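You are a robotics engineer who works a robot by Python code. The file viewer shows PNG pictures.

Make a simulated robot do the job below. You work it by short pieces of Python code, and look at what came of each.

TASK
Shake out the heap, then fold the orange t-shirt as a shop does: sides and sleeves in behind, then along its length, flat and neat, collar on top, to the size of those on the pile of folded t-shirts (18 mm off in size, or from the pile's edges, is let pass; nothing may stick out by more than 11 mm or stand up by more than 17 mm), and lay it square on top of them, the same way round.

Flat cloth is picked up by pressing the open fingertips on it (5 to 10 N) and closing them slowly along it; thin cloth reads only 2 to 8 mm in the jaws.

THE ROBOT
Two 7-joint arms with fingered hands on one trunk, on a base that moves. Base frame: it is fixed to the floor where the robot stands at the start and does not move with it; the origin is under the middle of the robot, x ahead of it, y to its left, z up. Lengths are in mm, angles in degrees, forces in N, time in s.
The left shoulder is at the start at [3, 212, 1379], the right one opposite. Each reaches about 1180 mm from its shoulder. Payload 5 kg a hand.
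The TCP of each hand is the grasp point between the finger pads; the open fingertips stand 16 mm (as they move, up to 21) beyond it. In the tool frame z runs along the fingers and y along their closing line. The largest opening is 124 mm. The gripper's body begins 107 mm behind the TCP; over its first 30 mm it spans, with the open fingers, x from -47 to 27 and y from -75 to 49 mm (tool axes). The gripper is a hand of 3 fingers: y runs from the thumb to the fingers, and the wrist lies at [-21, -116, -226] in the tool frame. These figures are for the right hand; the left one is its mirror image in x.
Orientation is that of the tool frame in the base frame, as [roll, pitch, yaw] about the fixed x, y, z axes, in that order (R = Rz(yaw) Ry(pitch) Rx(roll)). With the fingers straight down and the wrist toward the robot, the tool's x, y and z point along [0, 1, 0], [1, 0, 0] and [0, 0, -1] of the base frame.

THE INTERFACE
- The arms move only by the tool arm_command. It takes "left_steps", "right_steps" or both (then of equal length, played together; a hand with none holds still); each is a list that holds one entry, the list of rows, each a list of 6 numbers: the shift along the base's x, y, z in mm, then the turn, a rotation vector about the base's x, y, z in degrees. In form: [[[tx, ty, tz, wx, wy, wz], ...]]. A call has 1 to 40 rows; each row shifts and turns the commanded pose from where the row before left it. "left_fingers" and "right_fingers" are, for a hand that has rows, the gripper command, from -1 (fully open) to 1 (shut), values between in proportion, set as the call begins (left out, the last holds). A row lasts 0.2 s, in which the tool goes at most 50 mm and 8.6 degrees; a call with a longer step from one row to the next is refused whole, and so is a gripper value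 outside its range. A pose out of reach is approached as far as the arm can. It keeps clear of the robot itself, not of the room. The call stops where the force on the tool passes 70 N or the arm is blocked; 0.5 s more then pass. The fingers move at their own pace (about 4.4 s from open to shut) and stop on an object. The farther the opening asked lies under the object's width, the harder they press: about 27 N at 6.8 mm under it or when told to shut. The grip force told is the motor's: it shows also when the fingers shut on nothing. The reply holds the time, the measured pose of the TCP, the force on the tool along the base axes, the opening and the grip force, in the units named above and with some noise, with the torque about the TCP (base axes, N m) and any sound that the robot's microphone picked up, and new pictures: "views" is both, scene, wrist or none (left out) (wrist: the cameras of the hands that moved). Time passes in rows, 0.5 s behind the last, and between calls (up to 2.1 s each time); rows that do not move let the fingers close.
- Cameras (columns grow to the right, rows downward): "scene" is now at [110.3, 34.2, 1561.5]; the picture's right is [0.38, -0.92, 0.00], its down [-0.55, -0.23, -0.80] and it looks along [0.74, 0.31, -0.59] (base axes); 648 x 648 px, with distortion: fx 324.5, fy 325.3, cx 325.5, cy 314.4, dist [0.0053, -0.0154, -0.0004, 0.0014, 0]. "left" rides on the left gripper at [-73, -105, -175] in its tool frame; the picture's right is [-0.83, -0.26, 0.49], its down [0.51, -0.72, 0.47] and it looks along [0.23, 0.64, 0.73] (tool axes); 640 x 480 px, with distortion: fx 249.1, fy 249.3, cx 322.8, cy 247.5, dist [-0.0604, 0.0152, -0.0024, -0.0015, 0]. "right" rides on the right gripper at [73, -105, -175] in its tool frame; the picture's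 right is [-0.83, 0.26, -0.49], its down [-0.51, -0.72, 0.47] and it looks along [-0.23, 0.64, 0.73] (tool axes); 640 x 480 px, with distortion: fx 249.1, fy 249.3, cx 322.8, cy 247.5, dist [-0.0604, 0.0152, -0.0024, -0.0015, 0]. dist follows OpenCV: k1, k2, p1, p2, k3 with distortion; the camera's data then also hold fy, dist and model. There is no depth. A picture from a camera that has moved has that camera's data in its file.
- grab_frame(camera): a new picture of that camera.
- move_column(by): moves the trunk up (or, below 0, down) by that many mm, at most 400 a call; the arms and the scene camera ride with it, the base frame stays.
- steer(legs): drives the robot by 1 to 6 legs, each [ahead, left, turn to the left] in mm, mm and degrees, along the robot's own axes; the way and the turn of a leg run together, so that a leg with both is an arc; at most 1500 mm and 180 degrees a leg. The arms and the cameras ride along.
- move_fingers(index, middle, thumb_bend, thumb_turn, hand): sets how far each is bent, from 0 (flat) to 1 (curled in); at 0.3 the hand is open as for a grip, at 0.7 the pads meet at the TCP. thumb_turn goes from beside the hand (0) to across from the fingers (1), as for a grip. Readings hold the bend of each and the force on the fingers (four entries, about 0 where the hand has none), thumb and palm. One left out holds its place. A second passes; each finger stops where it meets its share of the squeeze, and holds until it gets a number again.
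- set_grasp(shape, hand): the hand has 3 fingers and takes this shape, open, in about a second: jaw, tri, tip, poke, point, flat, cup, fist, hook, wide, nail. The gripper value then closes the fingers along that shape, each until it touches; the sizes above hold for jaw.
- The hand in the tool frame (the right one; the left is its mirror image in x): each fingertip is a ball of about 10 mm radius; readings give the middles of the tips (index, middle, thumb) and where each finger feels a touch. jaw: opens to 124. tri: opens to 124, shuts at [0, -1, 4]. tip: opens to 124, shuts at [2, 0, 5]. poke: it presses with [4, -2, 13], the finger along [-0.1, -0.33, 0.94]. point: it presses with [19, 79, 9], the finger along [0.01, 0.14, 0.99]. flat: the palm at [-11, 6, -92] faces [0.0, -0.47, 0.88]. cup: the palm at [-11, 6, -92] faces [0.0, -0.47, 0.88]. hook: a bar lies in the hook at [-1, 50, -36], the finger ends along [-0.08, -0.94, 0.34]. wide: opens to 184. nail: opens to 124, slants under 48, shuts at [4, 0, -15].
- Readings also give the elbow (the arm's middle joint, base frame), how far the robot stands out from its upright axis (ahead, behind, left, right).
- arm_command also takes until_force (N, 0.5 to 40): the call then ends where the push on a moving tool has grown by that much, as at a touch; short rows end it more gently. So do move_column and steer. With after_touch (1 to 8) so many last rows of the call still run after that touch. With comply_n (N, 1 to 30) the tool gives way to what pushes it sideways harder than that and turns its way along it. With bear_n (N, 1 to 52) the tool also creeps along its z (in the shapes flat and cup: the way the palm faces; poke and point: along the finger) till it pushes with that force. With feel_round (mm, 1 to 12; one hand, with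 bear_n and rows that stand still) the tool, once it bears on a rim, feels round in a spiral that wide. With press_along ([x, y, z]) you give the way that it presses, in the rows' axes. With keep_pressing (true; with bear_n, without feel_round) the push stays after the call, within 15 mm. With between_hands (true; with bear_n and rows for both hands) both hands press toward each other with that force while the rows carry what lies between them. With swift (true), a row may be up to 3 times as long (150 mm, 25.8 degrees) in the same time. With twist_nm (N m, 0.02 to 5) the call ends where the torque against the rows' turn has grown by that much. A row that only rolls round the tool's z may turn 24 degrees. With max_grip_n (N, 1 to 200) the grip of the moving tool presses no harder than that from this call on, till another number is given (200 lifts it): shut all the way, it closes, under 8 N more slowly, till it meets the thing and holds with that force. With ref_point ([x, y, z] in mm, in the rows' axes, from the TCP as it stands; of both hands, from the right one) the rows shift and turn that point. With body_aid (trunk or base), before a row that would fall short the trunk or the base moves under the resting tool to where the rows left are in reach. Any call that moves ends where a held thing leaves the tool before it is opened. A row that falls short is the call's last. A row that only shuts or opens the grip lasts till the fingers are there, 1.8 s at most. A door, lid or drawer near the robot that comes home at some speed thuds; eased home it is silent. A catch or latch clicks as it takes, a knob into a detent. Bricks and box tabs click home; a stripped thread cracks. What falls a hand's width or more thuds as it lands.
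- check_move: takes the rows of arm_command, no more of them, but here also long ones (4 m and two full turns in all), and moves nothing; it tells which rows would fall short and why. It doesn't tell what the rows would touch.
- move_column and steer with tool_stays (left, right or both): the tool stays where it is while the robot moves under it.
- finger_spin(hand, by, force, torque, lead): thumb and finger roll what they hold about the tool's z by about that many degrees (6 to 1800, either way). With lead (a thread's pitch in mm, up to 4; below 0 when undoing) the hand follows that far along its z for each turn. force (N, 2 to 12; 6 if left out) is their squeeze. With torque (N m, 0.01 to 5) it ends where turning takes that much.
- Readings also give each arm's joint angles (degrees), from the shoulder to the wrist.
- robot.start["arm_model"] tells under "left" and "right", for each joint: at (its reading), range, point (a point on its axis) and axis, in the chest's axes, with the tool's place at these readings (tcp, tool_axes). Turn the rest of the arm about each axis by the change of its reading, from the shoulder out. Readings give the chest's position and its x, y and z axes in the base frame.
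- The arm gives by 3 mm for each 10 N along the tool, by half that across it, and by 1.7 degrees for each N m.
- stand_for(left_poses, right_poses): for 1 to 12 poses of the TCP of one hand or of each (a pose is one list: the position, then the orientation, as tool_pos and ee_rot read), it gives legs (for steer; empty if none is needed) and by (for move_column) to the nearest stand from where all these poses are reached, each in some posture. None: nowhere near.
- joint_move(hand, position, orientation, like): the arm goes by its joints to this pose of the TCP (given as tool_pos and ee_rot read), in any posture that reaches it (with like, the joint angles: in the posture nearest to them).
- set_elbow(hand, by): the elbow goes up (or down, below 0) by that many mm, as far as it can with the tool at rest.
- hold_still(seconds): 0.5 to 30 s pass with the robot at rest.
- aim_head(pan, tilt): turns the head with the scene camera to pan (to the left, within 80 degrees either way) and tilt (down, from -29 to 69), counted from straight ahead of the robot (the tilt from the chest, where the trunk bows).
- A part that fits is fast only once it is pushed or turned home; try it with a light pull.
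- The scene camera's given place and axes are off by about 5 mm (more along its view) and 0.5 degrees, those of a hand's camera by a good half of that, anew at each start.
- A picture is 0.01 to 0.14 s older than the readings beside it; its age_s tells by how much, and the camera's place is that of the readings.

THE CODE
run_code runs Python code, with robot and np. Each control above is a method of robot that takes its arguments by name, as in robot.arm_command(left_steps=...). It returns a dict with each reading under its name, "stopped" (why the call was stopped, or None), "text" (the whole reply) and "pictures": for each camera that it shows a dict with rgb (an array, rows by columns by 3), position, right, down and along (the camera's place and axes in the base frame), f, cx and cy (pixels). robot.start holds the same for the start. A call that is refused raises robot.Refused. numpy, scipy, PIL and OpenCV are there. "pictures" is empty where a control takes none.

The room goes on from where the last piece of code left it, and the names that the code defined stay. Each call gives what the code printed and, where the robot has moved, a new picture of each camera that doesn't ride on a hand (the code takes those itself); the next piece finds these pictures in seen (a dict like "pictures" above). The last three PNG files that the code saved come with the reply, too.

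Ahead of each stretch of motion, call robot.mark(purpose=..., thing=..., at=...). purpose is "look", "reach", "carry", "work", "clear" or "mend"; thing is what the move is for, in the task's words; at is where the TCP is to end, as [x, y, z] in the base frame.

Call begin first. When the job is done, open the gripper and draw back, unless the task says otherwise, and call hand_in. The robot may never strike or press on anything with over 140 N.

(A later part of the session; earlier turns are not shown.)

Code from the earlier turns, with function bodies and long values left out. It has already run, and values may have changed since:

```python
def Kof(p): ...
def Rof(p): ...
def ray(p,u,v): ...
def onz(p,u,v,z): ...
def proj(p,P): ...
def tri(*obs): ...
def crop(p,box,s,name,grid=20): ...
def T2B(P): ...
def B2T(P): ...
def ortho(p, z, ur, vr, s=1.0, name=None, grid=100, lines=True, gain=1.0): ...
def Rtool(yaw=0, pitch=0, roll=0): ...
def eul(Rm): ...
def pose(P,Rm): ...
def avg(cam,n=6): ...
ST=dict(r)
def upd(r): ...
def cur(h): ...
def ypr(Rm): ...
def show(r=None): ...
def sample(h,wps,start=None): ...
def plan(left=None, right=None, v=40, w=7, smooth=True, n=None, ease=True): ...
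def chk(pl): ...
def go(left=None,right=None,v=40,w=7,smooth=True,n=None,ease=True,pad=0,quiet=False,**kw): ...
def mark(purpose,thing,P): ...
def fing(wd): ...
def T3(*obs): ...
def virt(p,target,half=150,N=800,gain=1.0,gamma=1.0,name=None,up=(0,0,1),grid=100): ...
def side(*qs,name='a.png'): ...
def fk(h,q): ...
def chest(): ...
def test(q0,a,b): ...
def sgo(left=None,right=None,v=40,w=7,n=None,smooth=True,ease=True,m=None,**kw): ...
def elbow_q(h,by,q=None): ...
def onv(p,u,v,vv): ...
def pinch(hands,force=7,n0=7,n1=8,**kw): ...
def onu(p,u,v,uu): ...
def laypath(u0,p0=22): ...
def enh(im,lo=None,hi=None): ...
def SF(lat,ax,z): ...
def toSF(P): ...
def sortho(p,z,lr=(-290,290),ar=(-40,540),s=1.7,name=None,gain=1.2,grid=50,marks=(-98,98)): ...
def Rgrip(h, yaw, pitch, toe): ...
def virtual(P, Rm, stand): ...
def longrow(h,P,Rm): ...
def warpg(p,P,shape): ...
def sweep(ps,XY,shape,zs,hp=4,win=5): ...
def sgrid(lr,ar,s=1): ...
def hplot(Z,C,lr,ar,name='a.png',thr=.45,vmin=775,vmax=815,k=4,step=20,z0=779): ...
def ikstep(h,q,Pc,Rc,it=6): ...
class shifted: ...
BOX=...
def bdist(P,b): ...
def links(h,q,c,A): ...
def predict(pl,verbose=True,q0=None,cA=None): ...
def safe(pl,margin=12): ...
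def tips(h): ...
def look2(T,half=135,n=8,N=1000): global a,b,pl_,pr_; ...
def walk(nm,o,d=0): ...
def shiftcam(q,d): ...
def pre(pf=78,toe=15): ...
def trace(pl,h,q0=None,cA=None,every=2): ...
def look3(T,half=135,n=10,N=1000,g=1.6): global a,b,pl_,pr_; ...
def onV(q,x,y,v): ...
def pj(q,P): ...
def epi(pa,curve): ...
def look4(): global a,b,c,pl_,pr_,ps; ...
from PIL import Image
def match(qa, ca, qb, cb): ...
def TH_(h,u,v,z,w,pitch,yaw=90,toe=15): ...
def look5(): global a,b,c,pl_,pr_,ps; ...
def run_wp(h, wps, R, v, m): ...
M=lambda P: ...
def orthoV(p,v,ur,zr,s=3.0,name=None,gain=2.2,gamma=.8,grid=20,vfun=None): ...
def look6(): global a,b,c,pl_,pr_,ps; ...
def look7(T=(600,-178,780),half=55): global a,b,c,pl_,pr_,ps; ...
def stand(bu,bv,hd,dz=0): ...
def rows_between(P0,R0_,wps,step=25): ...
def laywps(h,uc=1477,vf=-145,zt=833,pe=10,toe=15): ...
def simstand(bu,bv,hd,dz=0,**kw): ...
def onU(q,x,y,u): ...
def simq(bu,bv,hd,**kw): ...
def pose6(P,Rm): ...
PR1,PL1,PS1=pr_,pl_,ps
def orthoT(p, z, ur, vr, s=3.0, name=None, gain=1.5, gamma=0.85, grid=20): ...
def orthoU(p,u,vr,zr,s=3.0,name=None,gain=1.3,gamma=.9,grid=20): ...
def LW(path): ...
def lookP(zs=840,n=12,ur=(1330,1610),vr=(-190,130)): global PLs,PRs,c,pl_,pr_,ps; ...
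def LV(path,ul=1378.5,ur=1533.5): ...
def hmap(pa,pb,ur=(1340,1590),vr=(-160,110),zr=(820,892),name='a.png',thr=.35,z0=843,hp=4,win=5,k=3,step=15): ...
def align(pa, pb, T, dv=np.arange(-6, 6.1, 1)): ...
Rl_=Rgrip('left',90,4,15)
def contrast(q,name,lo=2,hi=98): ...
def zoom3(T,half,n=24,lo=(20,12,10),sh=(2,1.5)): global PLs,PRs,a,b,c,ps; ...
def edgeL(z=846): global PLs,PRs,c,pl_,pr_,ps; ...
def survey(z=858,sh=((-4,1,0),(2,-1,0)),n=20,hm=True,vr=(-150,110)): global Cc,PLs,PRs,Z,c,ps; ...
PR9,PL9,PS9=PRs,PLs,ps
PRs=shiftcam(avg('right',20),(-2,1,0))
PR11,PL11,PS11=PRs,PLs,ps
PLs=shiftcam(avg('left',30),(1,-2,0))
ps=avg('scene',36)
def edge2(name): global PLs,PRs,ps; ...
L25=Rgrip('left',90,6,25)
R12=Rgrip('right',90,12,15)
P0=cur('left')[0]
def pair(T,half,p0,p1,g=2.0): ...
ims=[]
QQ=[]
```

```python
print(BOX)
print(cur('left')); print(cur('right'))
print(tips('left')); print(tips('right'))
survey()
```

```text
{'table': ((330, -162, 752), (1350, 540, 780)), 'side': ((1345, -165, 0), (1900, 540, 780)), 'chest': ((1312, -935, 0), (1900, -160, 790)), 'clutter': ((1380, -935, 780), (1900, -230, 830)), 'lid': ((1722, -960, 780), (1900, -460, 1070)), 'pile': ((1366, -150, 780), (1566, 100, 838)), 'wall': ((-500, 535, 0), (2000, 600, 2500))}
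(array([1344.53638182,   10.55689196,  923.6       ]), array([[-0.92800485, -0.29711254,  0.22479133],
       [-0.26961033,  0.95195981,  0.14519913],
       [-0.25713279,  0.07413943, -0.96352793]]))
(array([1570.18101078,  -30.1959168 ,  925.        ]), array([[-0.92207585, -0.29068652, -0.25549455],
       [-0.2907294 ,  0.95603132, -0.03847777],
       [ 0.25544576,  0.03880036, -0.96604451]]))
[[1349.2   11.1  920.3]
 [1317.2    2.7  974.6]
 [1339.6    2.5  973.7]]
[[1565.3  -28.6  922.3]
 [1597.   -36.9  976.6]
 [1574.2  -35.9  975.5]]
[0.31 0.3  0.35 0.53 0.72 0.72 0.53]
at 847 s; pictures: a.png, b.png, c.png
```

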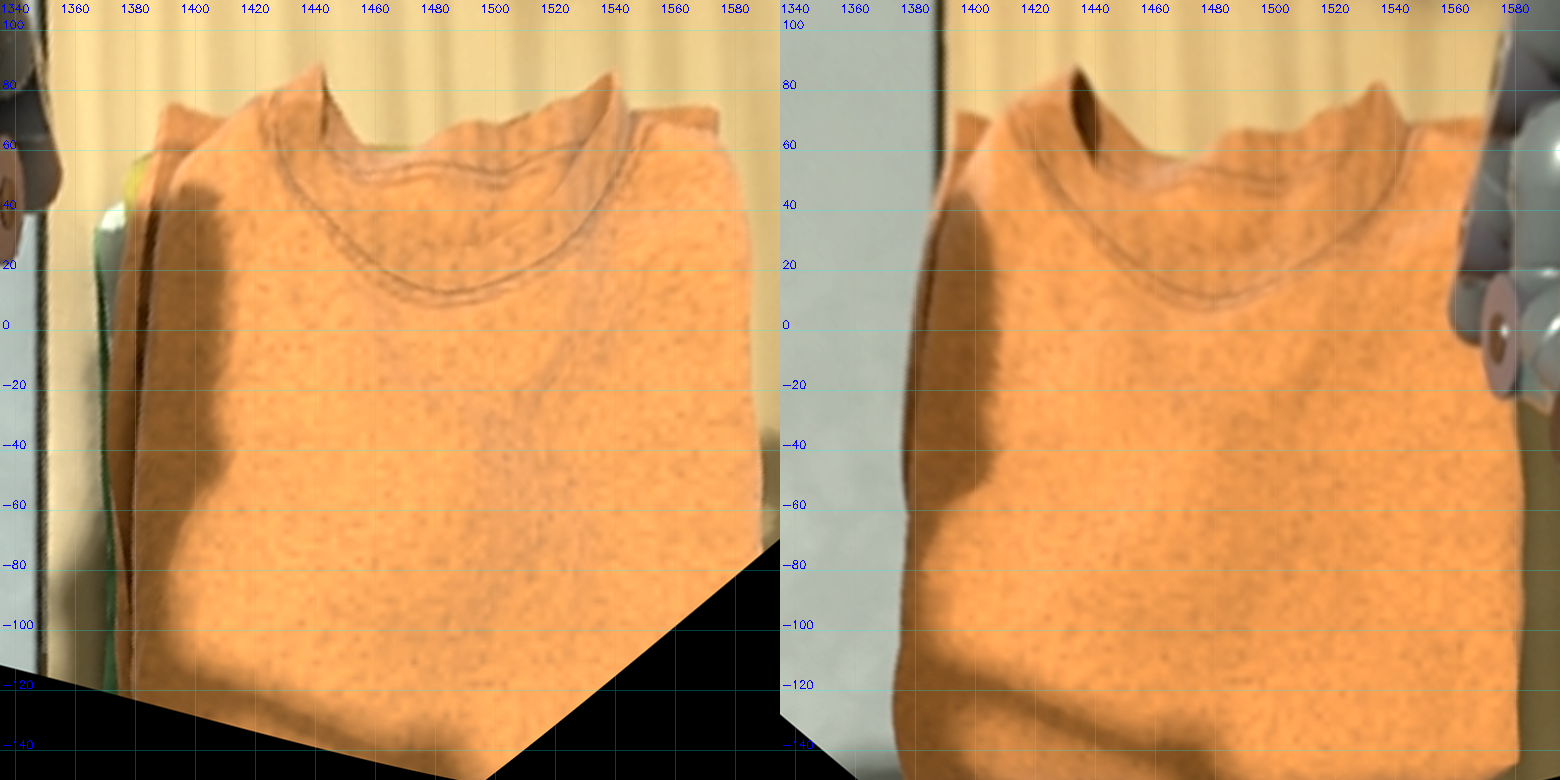

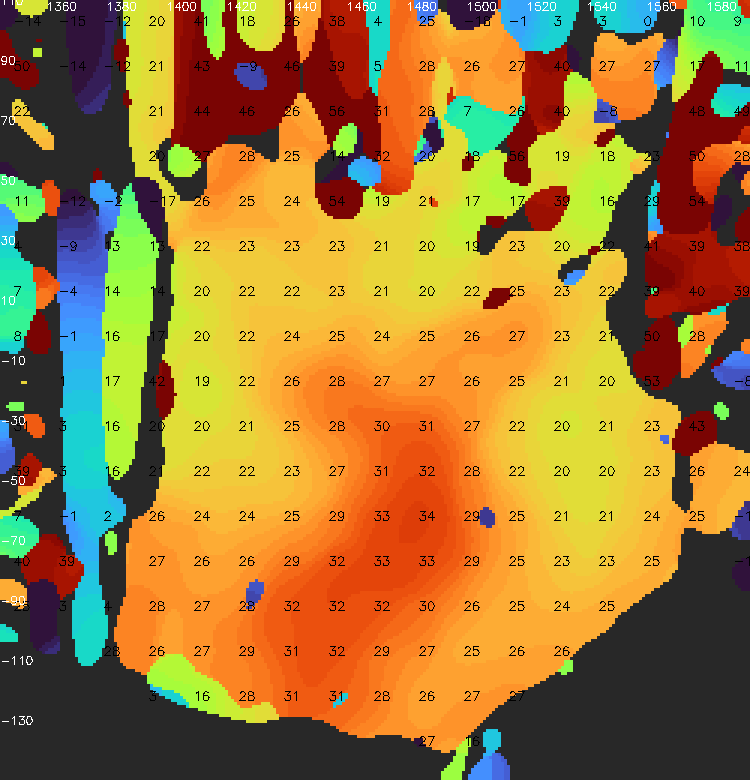

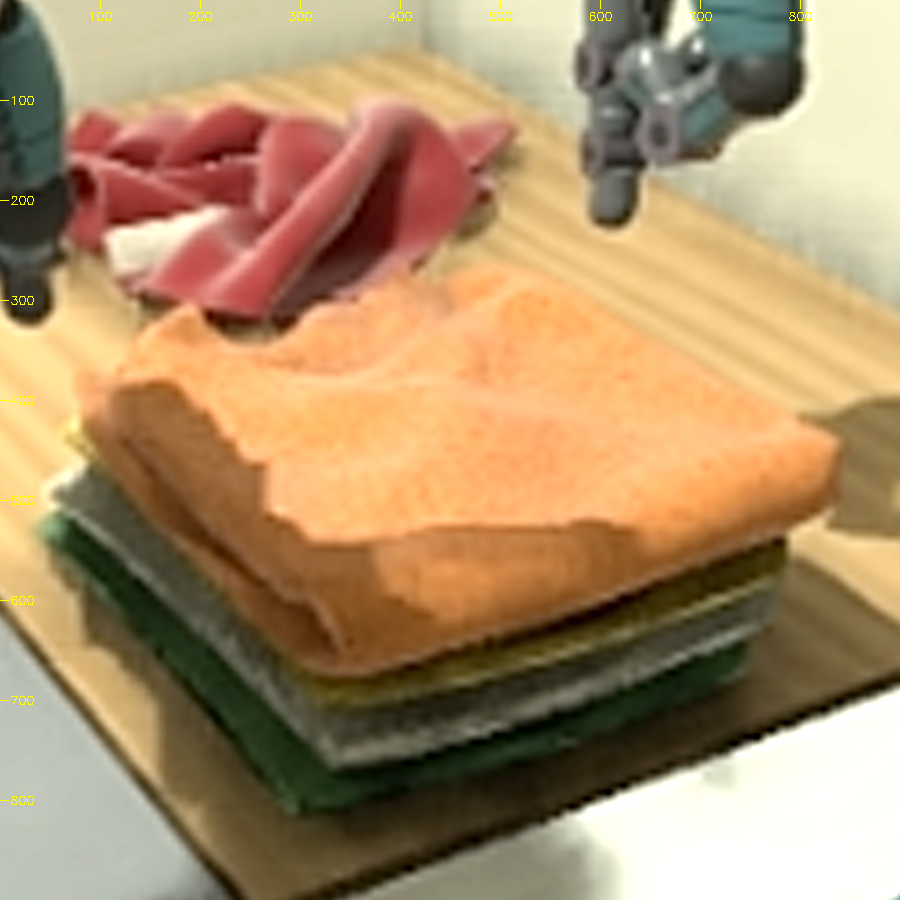

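```python
fd=np.array([-0.1,-0.33,0.94])
P,Rc=cur('right')
tp=tips('right')[0]; off=Rc.T@(tp-P); print('off',off)
print('finger dir now',Rc@fd)
print(ST['right_joint angles'])
BOX['rwall']=((1790,-1500,0),(1900,600,2500))
for yaw,pitch,toe in [(90,2,15),(90,5,35),(75,0,30),(60,-5,22),(60,5,25),(70,5,30),(80,8,35),(45,0,15),(60,10,28)]:
    R=Rgrip('right',yaw,pitch,toe); d=R@fd
    print(yaw,pitch,toe,'dir',d.round(2),'lean u',np.degrees(np.arctan2(-d[0],-d[2])).round(1),'wrist',(np.array([1590,-8,831])+R@np.array([-21,-116,-226])).round())
```

```text
off [3.3469787  2.83982953 3.79398451]
finger dir now [-0.05203074 -0.3225865  -0.94643053]
[105.0, 29.4, -25.6, 51.4, 58.6, -78.0, -6.5]
90 2 15 dir [-0.05 -0.33 -0.94] lean u 3.2 wrist [1701. -103. 1040.]
90 5 35 dir [-0.36 -0.38 -0.85] lean u 23.0 wrist [1769.  -90.  993.]
75 0 30 dir [-0.37 -0.34 -0.86] lean u 23.3 wrist [1725. -119. 1016.]
60 -5 22 dir [-0.34 -0.34 -0.88] lean u 21.5 wrist [1669. -127. 1042.]
60 5 25 dir [-0.36 -0.18 -0.92] lean u 21.1 wrist [1672. -163. 1016.]
70 5 30 dir [-0.4  -0.23 -0.89] lean u 24.0 wrist [1714. -146. 1005.]
80 8 35 dir [-0.43 -0.27 -0.87] lean u 26.3 wrist [1753. -128.  986.]
45 0 15 dir [-0.28 -0.22 -0.93] lean u 16.9 wrist [1605. -147. 1044.]
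60 10 28 dir [-0.38 -0.09 -0.92] lean u 22.6 wrist [1678. -179.  998.]
at 847 s; pictures: none, as the robot has not moved
```

```python
off=np.array(ST['right_fingertips'][0]);print('tip in tool',ST['right_fingertips'])
def tcp_for(tip,R,off=off): return np.array(tip,float)-B2T(R@off)
for yaw,pitch,toe in [(90,2,15),(75,0,25),(60,-5,22),(60,0,18),(60,5,20),(70,5,25),(50,0,15),(45,0,10),(60,10,20)]:
    R=Rgrip('right',yaw,pitch,toe); d=B2T(R@fd)
    T=tcp_for((1595,-8,831),R)
    print(yaw,pitch,toe,'dir',d.round(2),'lean u',np.degrees(np.arctan2(-d[0],-d[2])).round(1),'wrist',(T+B2T(R@np.array([-21,-116,-226]))).round(),'cam',(T+B2T(R@np.array([73,-105,-175]))).round(),
      'mid/thumb',[(T+B2T(R@np.array(t))).round() for t in ST['right_fingertips'][1:]])
    if (yaw,pitch,toe)!=(90,2,15):
        pl=plan(right=[(tcp_for((1600,-15,885),R),R),(tcp_for((1600,-8,831),R),R),(tcp_for((1570,-8,831),R),R)],v=20,w=5)
        print(safe(pl))
```

```text
tip in tool [[4.0, 1.5, 3.9], [-12.7, -4.7, -57.0], [9.1, -3.7, -50.0]]
90 2 15 dir [-0.15 -0.3  -0.94] lean u 8.8 wrist [1679. -133. 1042.] cam [1575. -121. 1018.] mid/thumb [array([1627.,  -16.,  885.]), array([1604.,  -15.,  884.])]
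75 0 25 dir [-0.38 -0.24 -0.89] lean u 23.1 wrist [1680. -153. 1029.] cam [1580. -114. 1022.] mid/thumb [array([1633.,  -25.,  879.]), array([1611.,  -18.,  882.])]
right clear (24, 'clutter', 2) err 0.0 elbow [1517. -561.  929.] q [ 98.  28. -23.  49.  56. -69.   7.]
True
60 -5 22 dir [-0.43 -0.22 -0.88] lean u 26.1 wrist [1640. -149. 1044.] cam [1553.  -87. 1031.] mid/thumb [array([1627.,  -29.,  882.]), array([1608.,  -16.,  883.])]
right clear (20, 'clutter', 2) err 0.0 elbow [1518. -564.  925.] q [ 98.  28. -27.  55.  45. -72.  28.]
True
60 0 18 dir [-0.33 -0.19 -0.92] lean u 19.9 wrist [1618. -157. 1042.] cam [1533.  -95. 1022.] mid/thumb [array([1622.,  -31.,  884.]), array([1603.,  -18.,  884.])]
right clear (8, 'clutter', 2) err 0.0 elbow [1522. -575.  913.] q [ 96.  29. -28.  60.  41. -70.  30.]
too close right
False
60 5 20 dir [-0.32 -0.1  -0.94] lean u 18.8 wrist [1616. -176. 1027.] cam [1530. -113. 1013.] mid/thumb [array([1621.,  -35.,  882.]), array([1602.,  -23.,  883.])]
right clear (-14, 'clutter', 2) err 0.0 elbow [1527. -593.  891.] q [ 92.  30. -26.  65.  40. -65.  31.]
too close right
False
70 5 25 dir [-0.37 -0.13 -0.92] lean u 22.1 wrist [1662. -175. 1018.] cam [1565. -128. 1012.] mid/thumb [array([1630.,  -32.,  878.]), array([1609.,  -23.,  881.])]
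right clear (-7, 'clutter', 2) err 0.0 elbow [1525. -587.  898.] q [ 93.  30. -22.  58.  52. -64.  14.]
too close right
False
50 0 15 dir [-0.32 -0.16 -0.93] lean u 19.2 wrist [1584. -152. 1047.] cam [1511.  -77. 1022.] mid/thumb [array([1615.,  -33.,  886.]), array([1599.,  -18.,  884.])]
right clear (7, 'clutter', 2) err 0.0 elbow [1518. -572.  912.] q [ 96.  29. -31.  63.  32. -74.  42.]
too close right
False
45 0 10 dir [-0.28 -0.19 -0.94] lean u 16.5 wrist [1558. -137. 1053.] cam [1494.  -57. 1019.] mid/thumb [array([1610.,  -31.,  888.]), array([1594.,  -15.,  885.])]
right clear (17, 'clutter', 2) err 0.0 elbow [1510. -560.  922.] q [ 98.  28. -34.  62.  26. -78.  47.]
True
60 10 20 dir [-0.28 -0.03 -0.96] lean u 16.2 wrist [1608. -190. 1015.] cam [1523. -126. 1001.] mid/thumb [array([1619.,  -39.,  881.]), array([1600.,  -27.,  882.])]
right clear (-31, 'clutter', 2) err 0.0 elbow [1529. -607.  874.] q [ 89.  31. -25.  69.  37. -62.  31.]
too close right
False
at 847 s; pictures: scene
```

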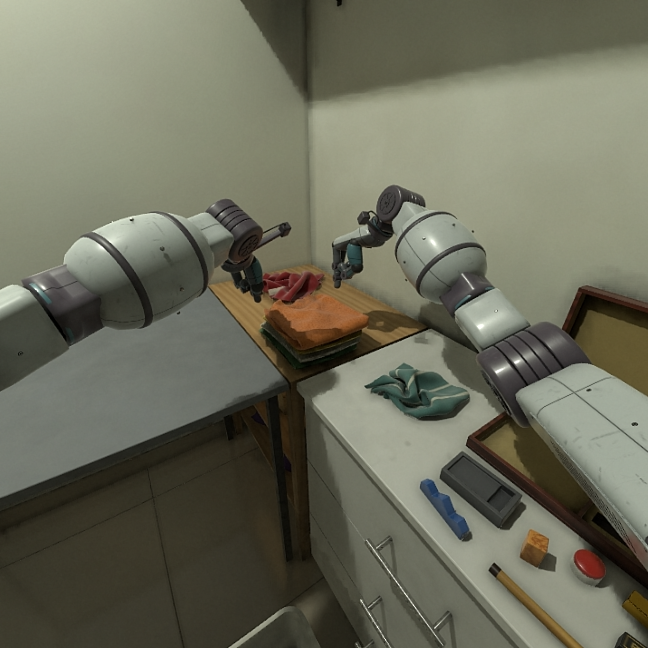

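```python
Rp=Rgrip('right',68,-5,27);print(B2T(Rp@fd).round(2))
PL_b=avg('left',24);PS_b=avg('scene',40)
w=[(tcp_for((1603,-17,895),Rp),Rp),(tcp_for((1606,-10,850),Rp),Rp),(tcp_for((1602,-10,832),Rp),Rp)]
r=sgo(right=w,v=16,w=5,m=('mend','yellow t-shirt on the pile',w[-1][0]))
print(tips('right'))
PR1=avg('right',20);PL1=avg('left',20);ps=avg('scene',30)
virt(PR1,(1570,-10,840),half=90,N=900,gain=1.7,name='a.png')
virt(PL1,(1420,-10,840),half=130,N=900,gain=1.5,name='b.png')
virt(ps,(1485,-60,850),half=160,N=900,gain=1.8,gamma=.85,name='c.png');
```

```text
[-0.47 -0.25 -0.85]
right clear (42, 'rwall', 7) err 0.0 elbow [1519. -554.  951.] q [101.  28. -23.  43.  55. -70.  12.]
stopped: None
left P [1344.6   10.4  923.7] ypr [ 90.3   4.3 -14.9] F [ 0.8  0.5 -0.5] w 0.0 g 0.0 elbow [ 880. -332. 1074.] q [122.   8. -79.  62.  48. -69.  75.]
right P [1606.6  -13.5  833.8] ypr [68.2 -5.3 27.2] F [-0.5  0.1  0.3] w 0.0 g 0.1 elbow [1517. -552.  951.] q [102.  28. -22.  42.  54. -70.  11.]
t 849.8 base [ 992. -946.] 76.9 out [1100.0, 300.0, 340.0, 580.0] chest [1011. -869. 1108.]
[[1602.2  -10.3  832. ]
 [1641.1  -27.9  878.9]
 [1620.7  -18.3  882.6]]
at 850 s; pictures: scene, a.png, b.png, c.png
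```

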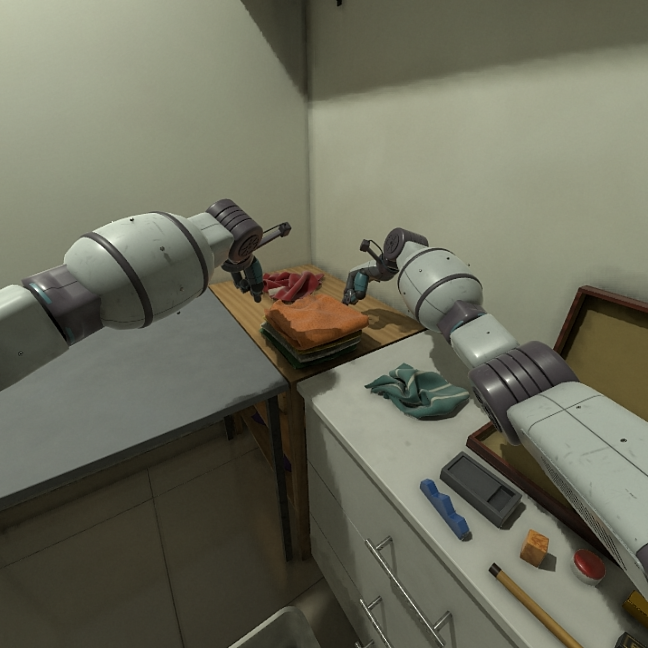

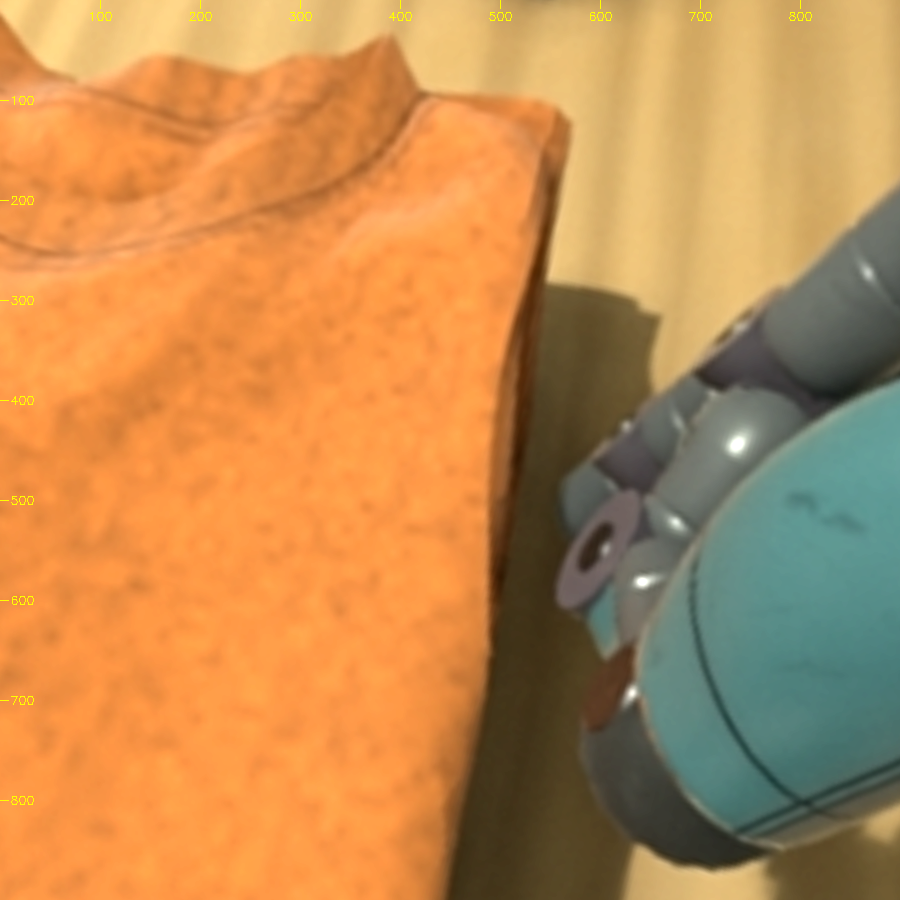

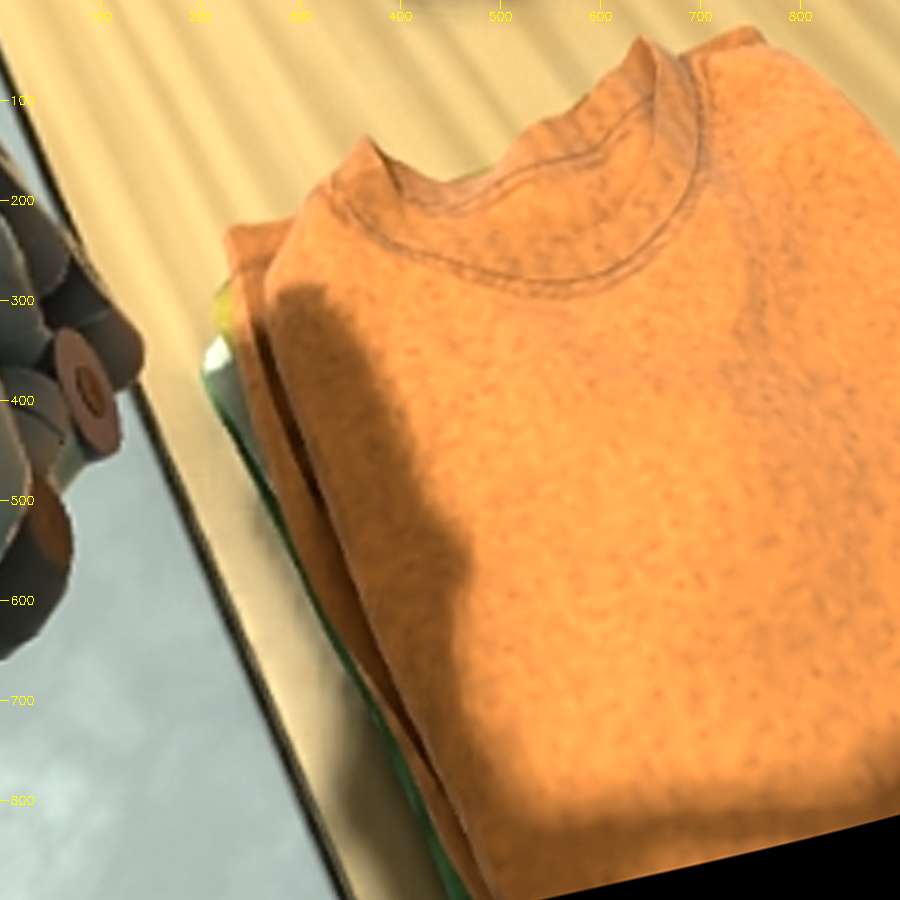

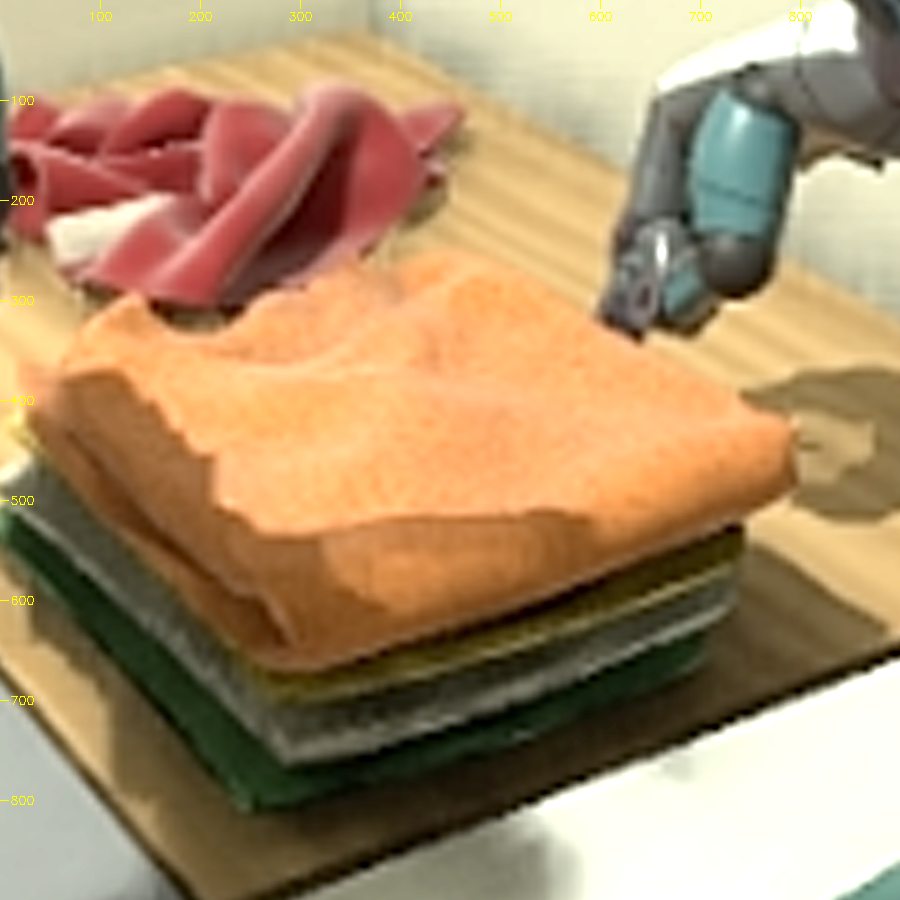

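```python
a=virt(PR1,(1570,-10,840),half=90,N=900,gain=1.7)
c=virt(ps,(1485,-60,850),half=160,N=900,gain=1.8,gamma=.85)
PL1=avg('left',20)
b=virt(PL1,(1590,-10,880),half=90,N=900,gain=1.5,name='b.png')
c2=virt(ps,(1600,-10,880),half=70,N=900,gain=1.8,gamma=.8,name='c.png')
```

```text
at 850 s; pictures: b.png, c.png
```

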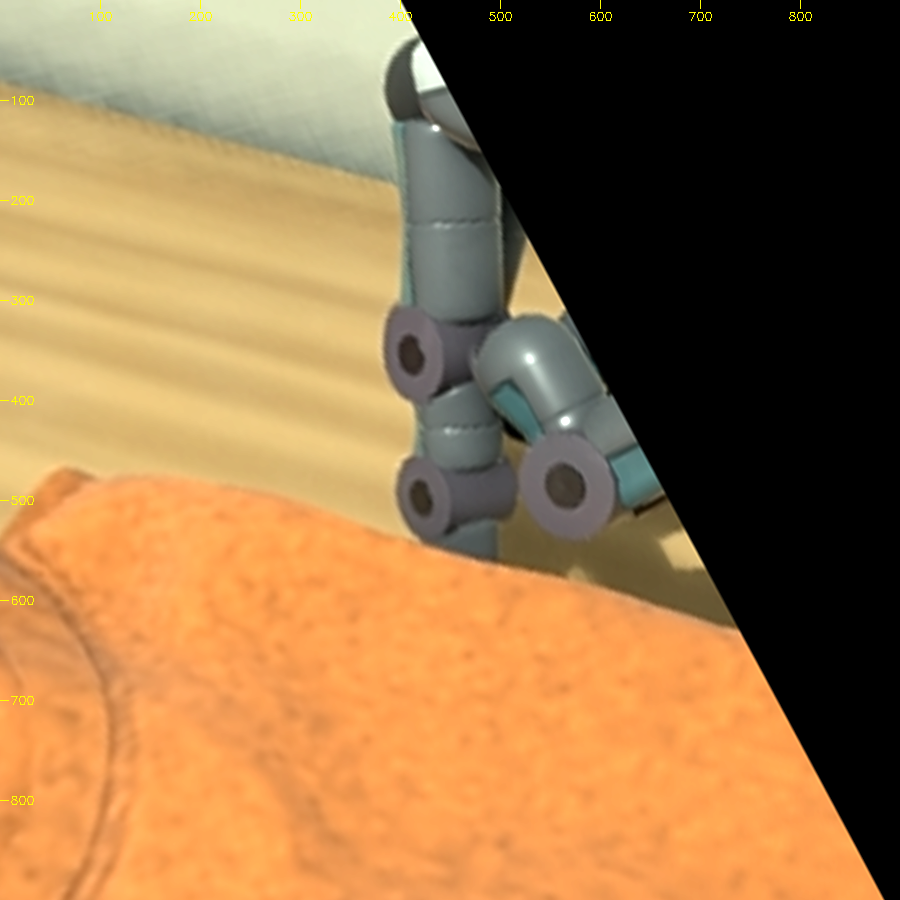

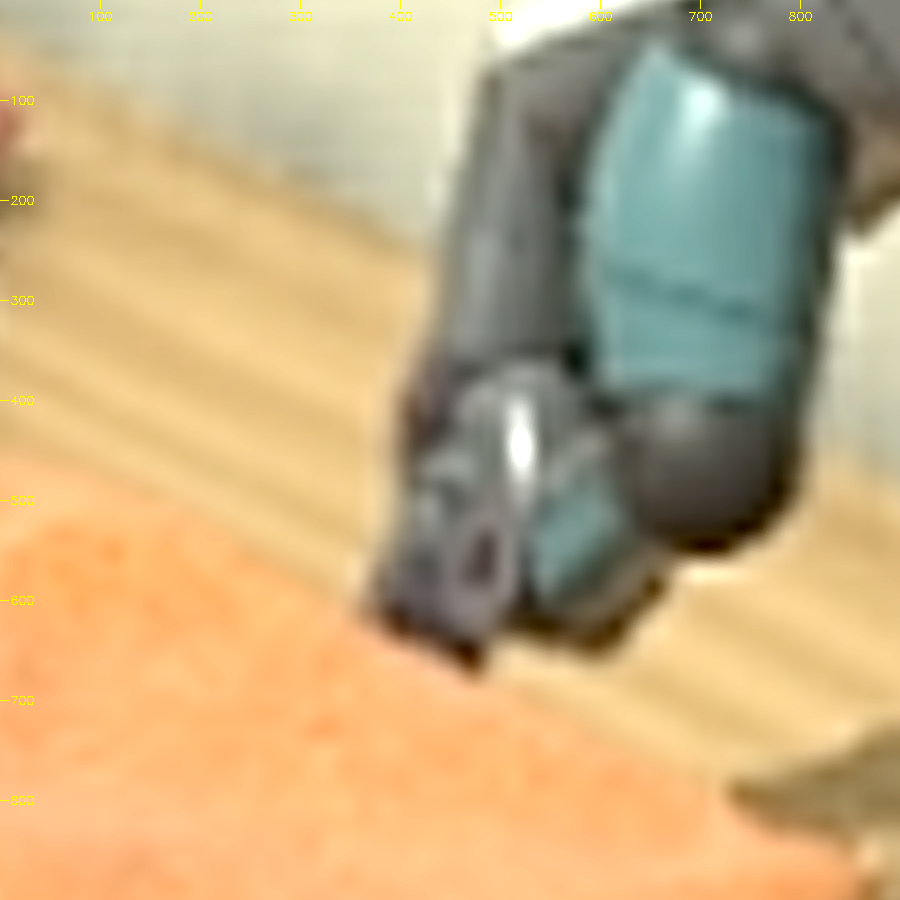

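```python
try:
    print('thumb disc',T3((a,597,548),(b,566,485)))
    print('thumb disc low',T3((a,566,607),(b,575,538)))
except Exception as e:
    print(e)
    print('thumb disc',T3((a,(597,548)),(b,(566,485))))
    print('thumb disc low',T3((a,(566,607)),(b,(575,538))))
print('tip px',pj(a,tips('right')[0]),pj(b,tips('right')[0]))
for z in (845,850,860,865): print(z,[B2T(onz(a,x,y,z)).round(1) for x,y in ((492,500),(512,500),(490,650),(545,280),(570,125))])
print(B2T(np.array(a['position'])),B2T(np.array(b['position'])))
```

```text
thumb disc (array([1599.8,  -33.7,  869. ]), [2.4, 2.4])
thumb disc low (array([1597. ,  -39. ,  857.4]), [4.0, 4.0])
tip px [604.38463742 496.25140384] [473.39500771 572.44827005]
845 [array([1580.4,  -21.1,  845. ]), array([1584.1,  -20.4,  845. ]), array([1585.3,  -49.8,  845. ]), array([1582.3,   30.6,  845. ]), array([1581.1,   73.7,  845. ])]
850 [array([1580.6,  -23.2,  850. ]), array([1584.2,  -22.5,  850. ]), array([1585.3,  -51.1,  850. ]), array([1582.4,   27.1,  850. ]), array([1581.3,   69.1,  850. ])]
860 [array([1581. ,  -27.5,  860. ]), array([1584.4,  -26.8,  860. ]), array([1585.5,  -53.8,  860. ]), array([1582.8,   20.1,  860. ]), array([1581.7,   59.7,  860. ])]
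865 [array([1581.2,  -29.6,  865. ]), array([1584.5,  -28.9,  865. ]), array([1585.6,  -55.2,  865. ]), array([1582.9,   16.6,  865. ]), array([1581.9,   55.1,  865. ])]
[1588.02442315  -99.7521001  1031.        ] [1371.4812114  -107.89688029 1103.9       ]
at 850 s; pictures: none, as the robot has not moved
```

```python
P,Rc=cur('right')
disc=Rc.T@T2B(np.array([1600.5,-34.5,869.5])-P);print('disc tool',disc.round(1))
ang=np.linspace(0,2*np.pi,36)
rim=disc+np.c_[0*ang,11*np.cos(ang),11*np.sin(ang)]
dip=off-np.array([-0.1,-0.33,0.94])*22+np.array([11,0,0]);rim2=dip+np.c_[0*ang,9*np.cos(ang),9*np.sin(ang)]
for yaw,pitch,toe in [(68,-5,27),(68,-5,35),(68,-5,40),(68,-12,35),(68,-12,40),(75,-10,35),(60,-10,42),(75,-15,33),(80,-12,30),(70,-15,38)]:
    R=Rgrip('right',yaw,pitch,toe);T=tcp_for((1583,-10,832),R)
    W=T+B2T(rim@R.T);W2=T+B2T(rim2@R.T)
    lo=W[W[:,2]<866]
    pl=plan(right=[(tcp_for((1595,-10,832),R),R),(tcp_for((1571,-10,832),R),R)],v=8,w=4)
    res=predict(pl,verbose=False)['right']
    print(yaw,pitch,toe,'thumb minu',lo[:,0].min().round(1) if len(lo) else None,'minz',W[:,2].min().round(),'dip',W2[W2[:,0].argmin()].round(),res[0],round(res[1],1),res[2].round())
```

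```text
disc tool [ 13.5 -24.9 -30.8]
68 -5 27 thumb minu 1574.6 minz 860.0 dip [1579.   -6.  850.] (26, 'clutter', 2) 0.0 [ 99.  28. -23.  49.  53. -71.  16.]
68 -5 35 thumb minu 1578.1 minz 859.0 dip [1581.   -5.  850.] (16, 'clutter', 2) 0.0 [ 97.  28. -18.  48.  58. -70.  15.]
68 -5 40 thumb minu 1580.2 minz 858.0 dip [1583.   -6.  850.] (10, 'clutter', 2) 0.0 [ 96.  27. -16.  47.  61. -69.  15.]
68 -12 35 thumb minu 1579.5 minz 862.0 dip [1582.   -3.  849.] (22, 'rwall', 7) 0.0 [103.  26. -20.  39.  57. -74.  15.]
68 -12 40 thumb minu 1581.6 minz 861.0 dip [1584.   -4.  850.] (9, 'rwall', 7) 0.0 [101.  26. -18.  38.  60. -73.  15.]
75 -10 35 thumb minu 1582.4 minz 861.0 dip [1581.   -3.  849.] (8, 'rwall', 7) 0.0 [106.  24. -20.  31.  60. -75.   3.]
60 -10 42 thumb minu 1577.9 minz 860.0 dip [1585.   -5.  850.] (0, 'clutter', 2) 0.0 [ 94.  28. -16.  51.  57. -69.  28.]
75 -15 33 thumb minu 1582.3 minz 863.0 dip [ 1.581e+03 -1.000e+00  8.480e+02] (17, 'rwall', 7) 9.8 [121.  18. -22.   2.  57. -71.  -7.]
80 -12 30 thumb minu 1582.7 minz 862.0 dip [ 1.579e+03 -1.000e+00  8.470e+02] (20, 'rwall', 7) 10.8 [117.  20. -22.  10.  58. -74. -10.]
70 -15 38 thumb minu 1582.3 minz 862.0 dip [ 1.583e+03 -1.000e+00  8.480e+02] (6, 'rwall', 7) 0.0 [107.  24. -19.  30.  59. -76.  11.]
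at 850 s; pictures: none, as the robot has not moved
```

```python
Rp=Rgrip('right',69,-11,35)
w=[(tcp_for((1592,-10,832),Rp),Rp)]
r=sgo(right=w,v=6,w=3,m=('mend','yellow t-shirt on the pile',tcp_for((1572,-10,832),Rp)),quiet=True)
if r:
    F0=np.array(ST['right_force']) if 'right_force' in ST else None
    r=go(right=[(tcp_for((1577,-10,832),Rp),Rp)],v=2.5,ease=False,pad=2,until_force=5)
    print(tips('right'))
def chk():
    global PR1,PL1,ps,a,b,c
    PR1=avg('right',20);PL1=avg('left',20);ps=avg('scene',40)
    a=virt(PR1,(1560,-10,850),half=110,N=900,gain=1.7,name='a.png')
    Image.fromarray(np.hstack([orthoT(p,836,(1340,1480),(-110,120),s=4,gain=1.5) for p in (PL_b,PL1)])).save('b.png')
    rows=[]
    for T in ((1375,-150,825),(1560,-150,825),(1372,60,825)):
        rows.append(np.hstack([virt(p,T,half=45,N=400,gain=2.2,gamma=.8,grid=100)['im'] for p in (PS1,PS_b,ps)]))
    Image.fromarray(np.vstack(rows)).save('c.png')
chk()
```

```text
right clear (23, 'rwall', 7) err 0.0 elbow [1507. -534.  975.] q [105.  26. -20.  33.  58. -73.  10.]
stopped: None
left P [1344.6   10.5  923.6] ypr [ 90.3   4.3 -14.9] F [ 0.7  0.4 -0.7] w 0.0 g 0.1 elbow [ 880. -332. 1074.] q [122.   8. -79.  62.  48. -69.  75.]
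right P [1581.7  -12.9  833.3] ypr [ 68.9 -11.   34.9] F [0.1 0.2 0.4] w 0.0 g 0.0 elbow [1506. -539.  960.] q [103.  26. -20.  37.  58. -74.  13.]
t 852.9 base [ 992. -946.] 76.9 out [1110.0, 300.0, 340.0, 580.0] chest [1012. -869. 1108.]
[[1577.1   -9.7  832.1]
 [1622.9  -25.7  872.9]
 [1603.3  -15.7  879.4]]
at 853 s; pictures: scene, a.png, b.png, c.png
```

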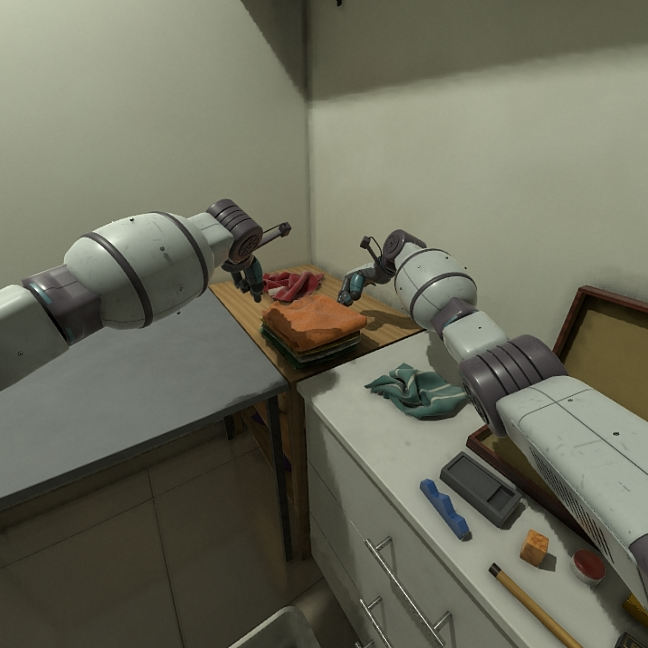

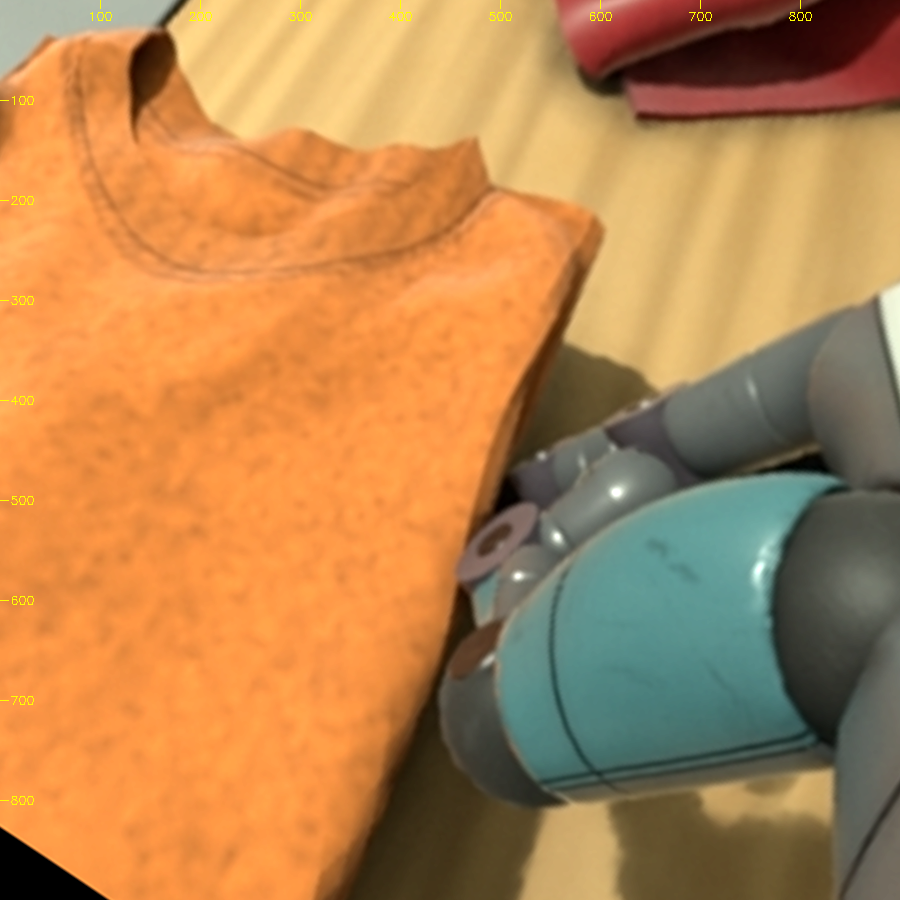

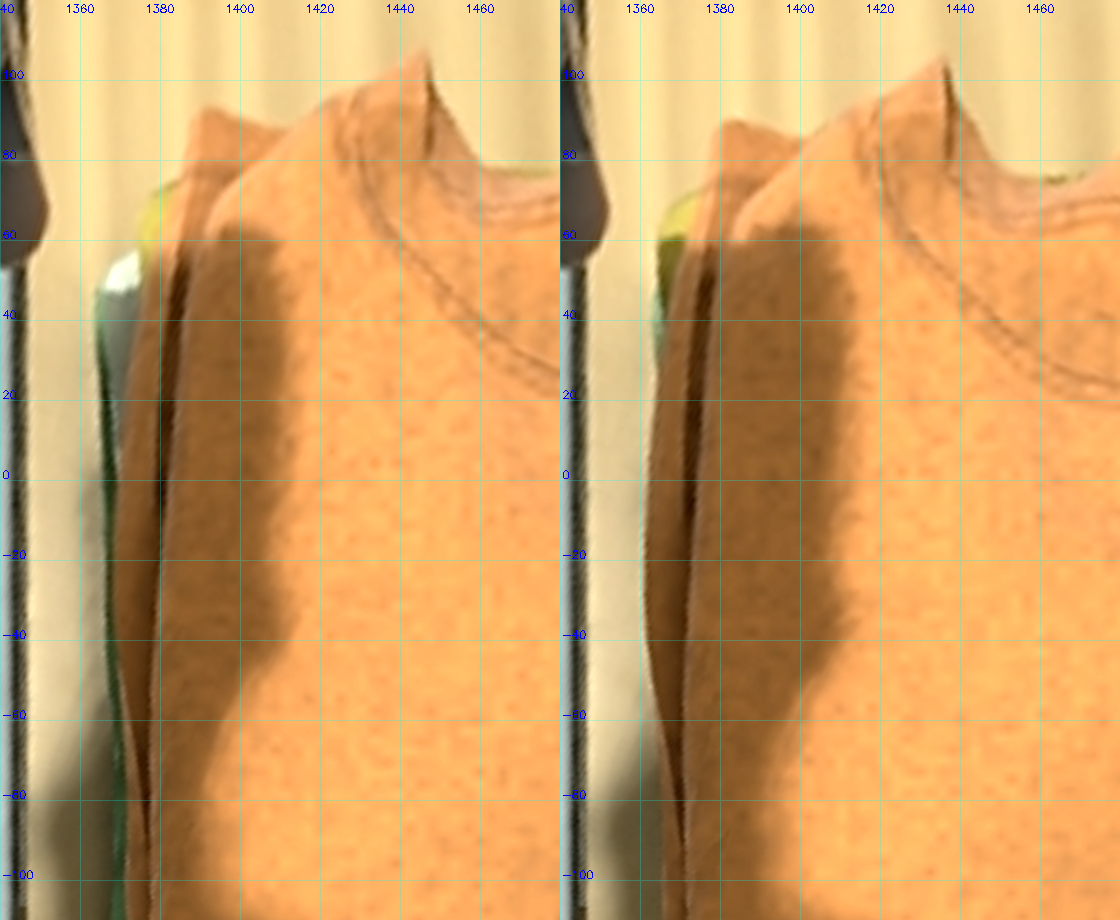

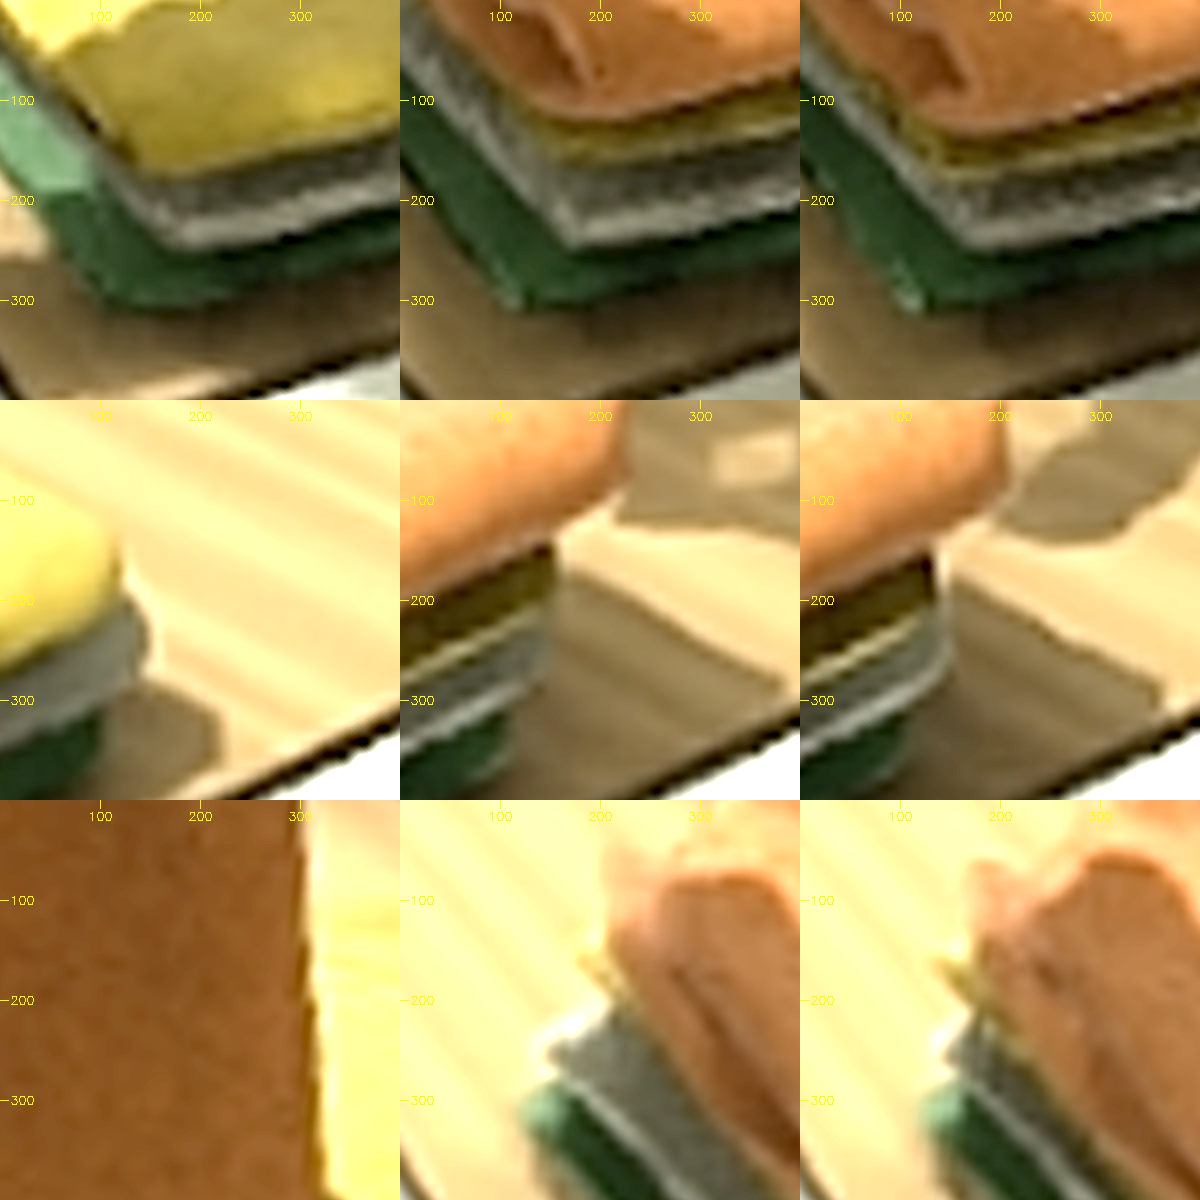

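```python
mark('mend','yellow t-shirt on the pile',tcp_for((1574.5,-10,832),Rp))
r=go(right=[(tcp_for((1574.6,-9.8,832),Rp),Rp)],v=1.5,ease=False,pad=1,until_force=5)
print(tips('right'))
chk()
Image.fromarray(np.hstack([orthoT(PL1,856,(1335,1595),(-165,110),s=3,gain=1.45),orthoT(PR1,856,(1335,1595),(-165,110),s=3,gain=1.7)])).save('a.png')
print(B2T(np.array(PR1['position'])))
```

```text
stopped: None
left P [1344.7   10.5  923.6] ypr [ 90.3   4.3 -14.9] F [ 0.8  0.5 -0.6] w 0.0 g 0.1 elbow [ 880. -332. 1074.] q [122.   8. -79.  62.  48. -69.  75.]
right P [1579.7  -13.3  832.8] ypr [ 68.9 -11.   34.9] F [0.3 0.3 0.4] w 0.0 g 0.1 elbow [1506. -540.  958.] q [103.  26. -20.  38.  58. -74.  13.]
t 853.8 base [ 992. -946.] 76.8 out [1100.0, 300.0, 340.0, 580.0] chest [1012. -869. 1108.]
[[1575.1  -10.1  831.6]
 [1620.9  -26.2  872.4]
 [1601.3  -16.2  878.9]]
[1593.27250878  -90.79511415 1034.7       ]
at 854 s; pictures: scene, b.png, c.png, a.png
```

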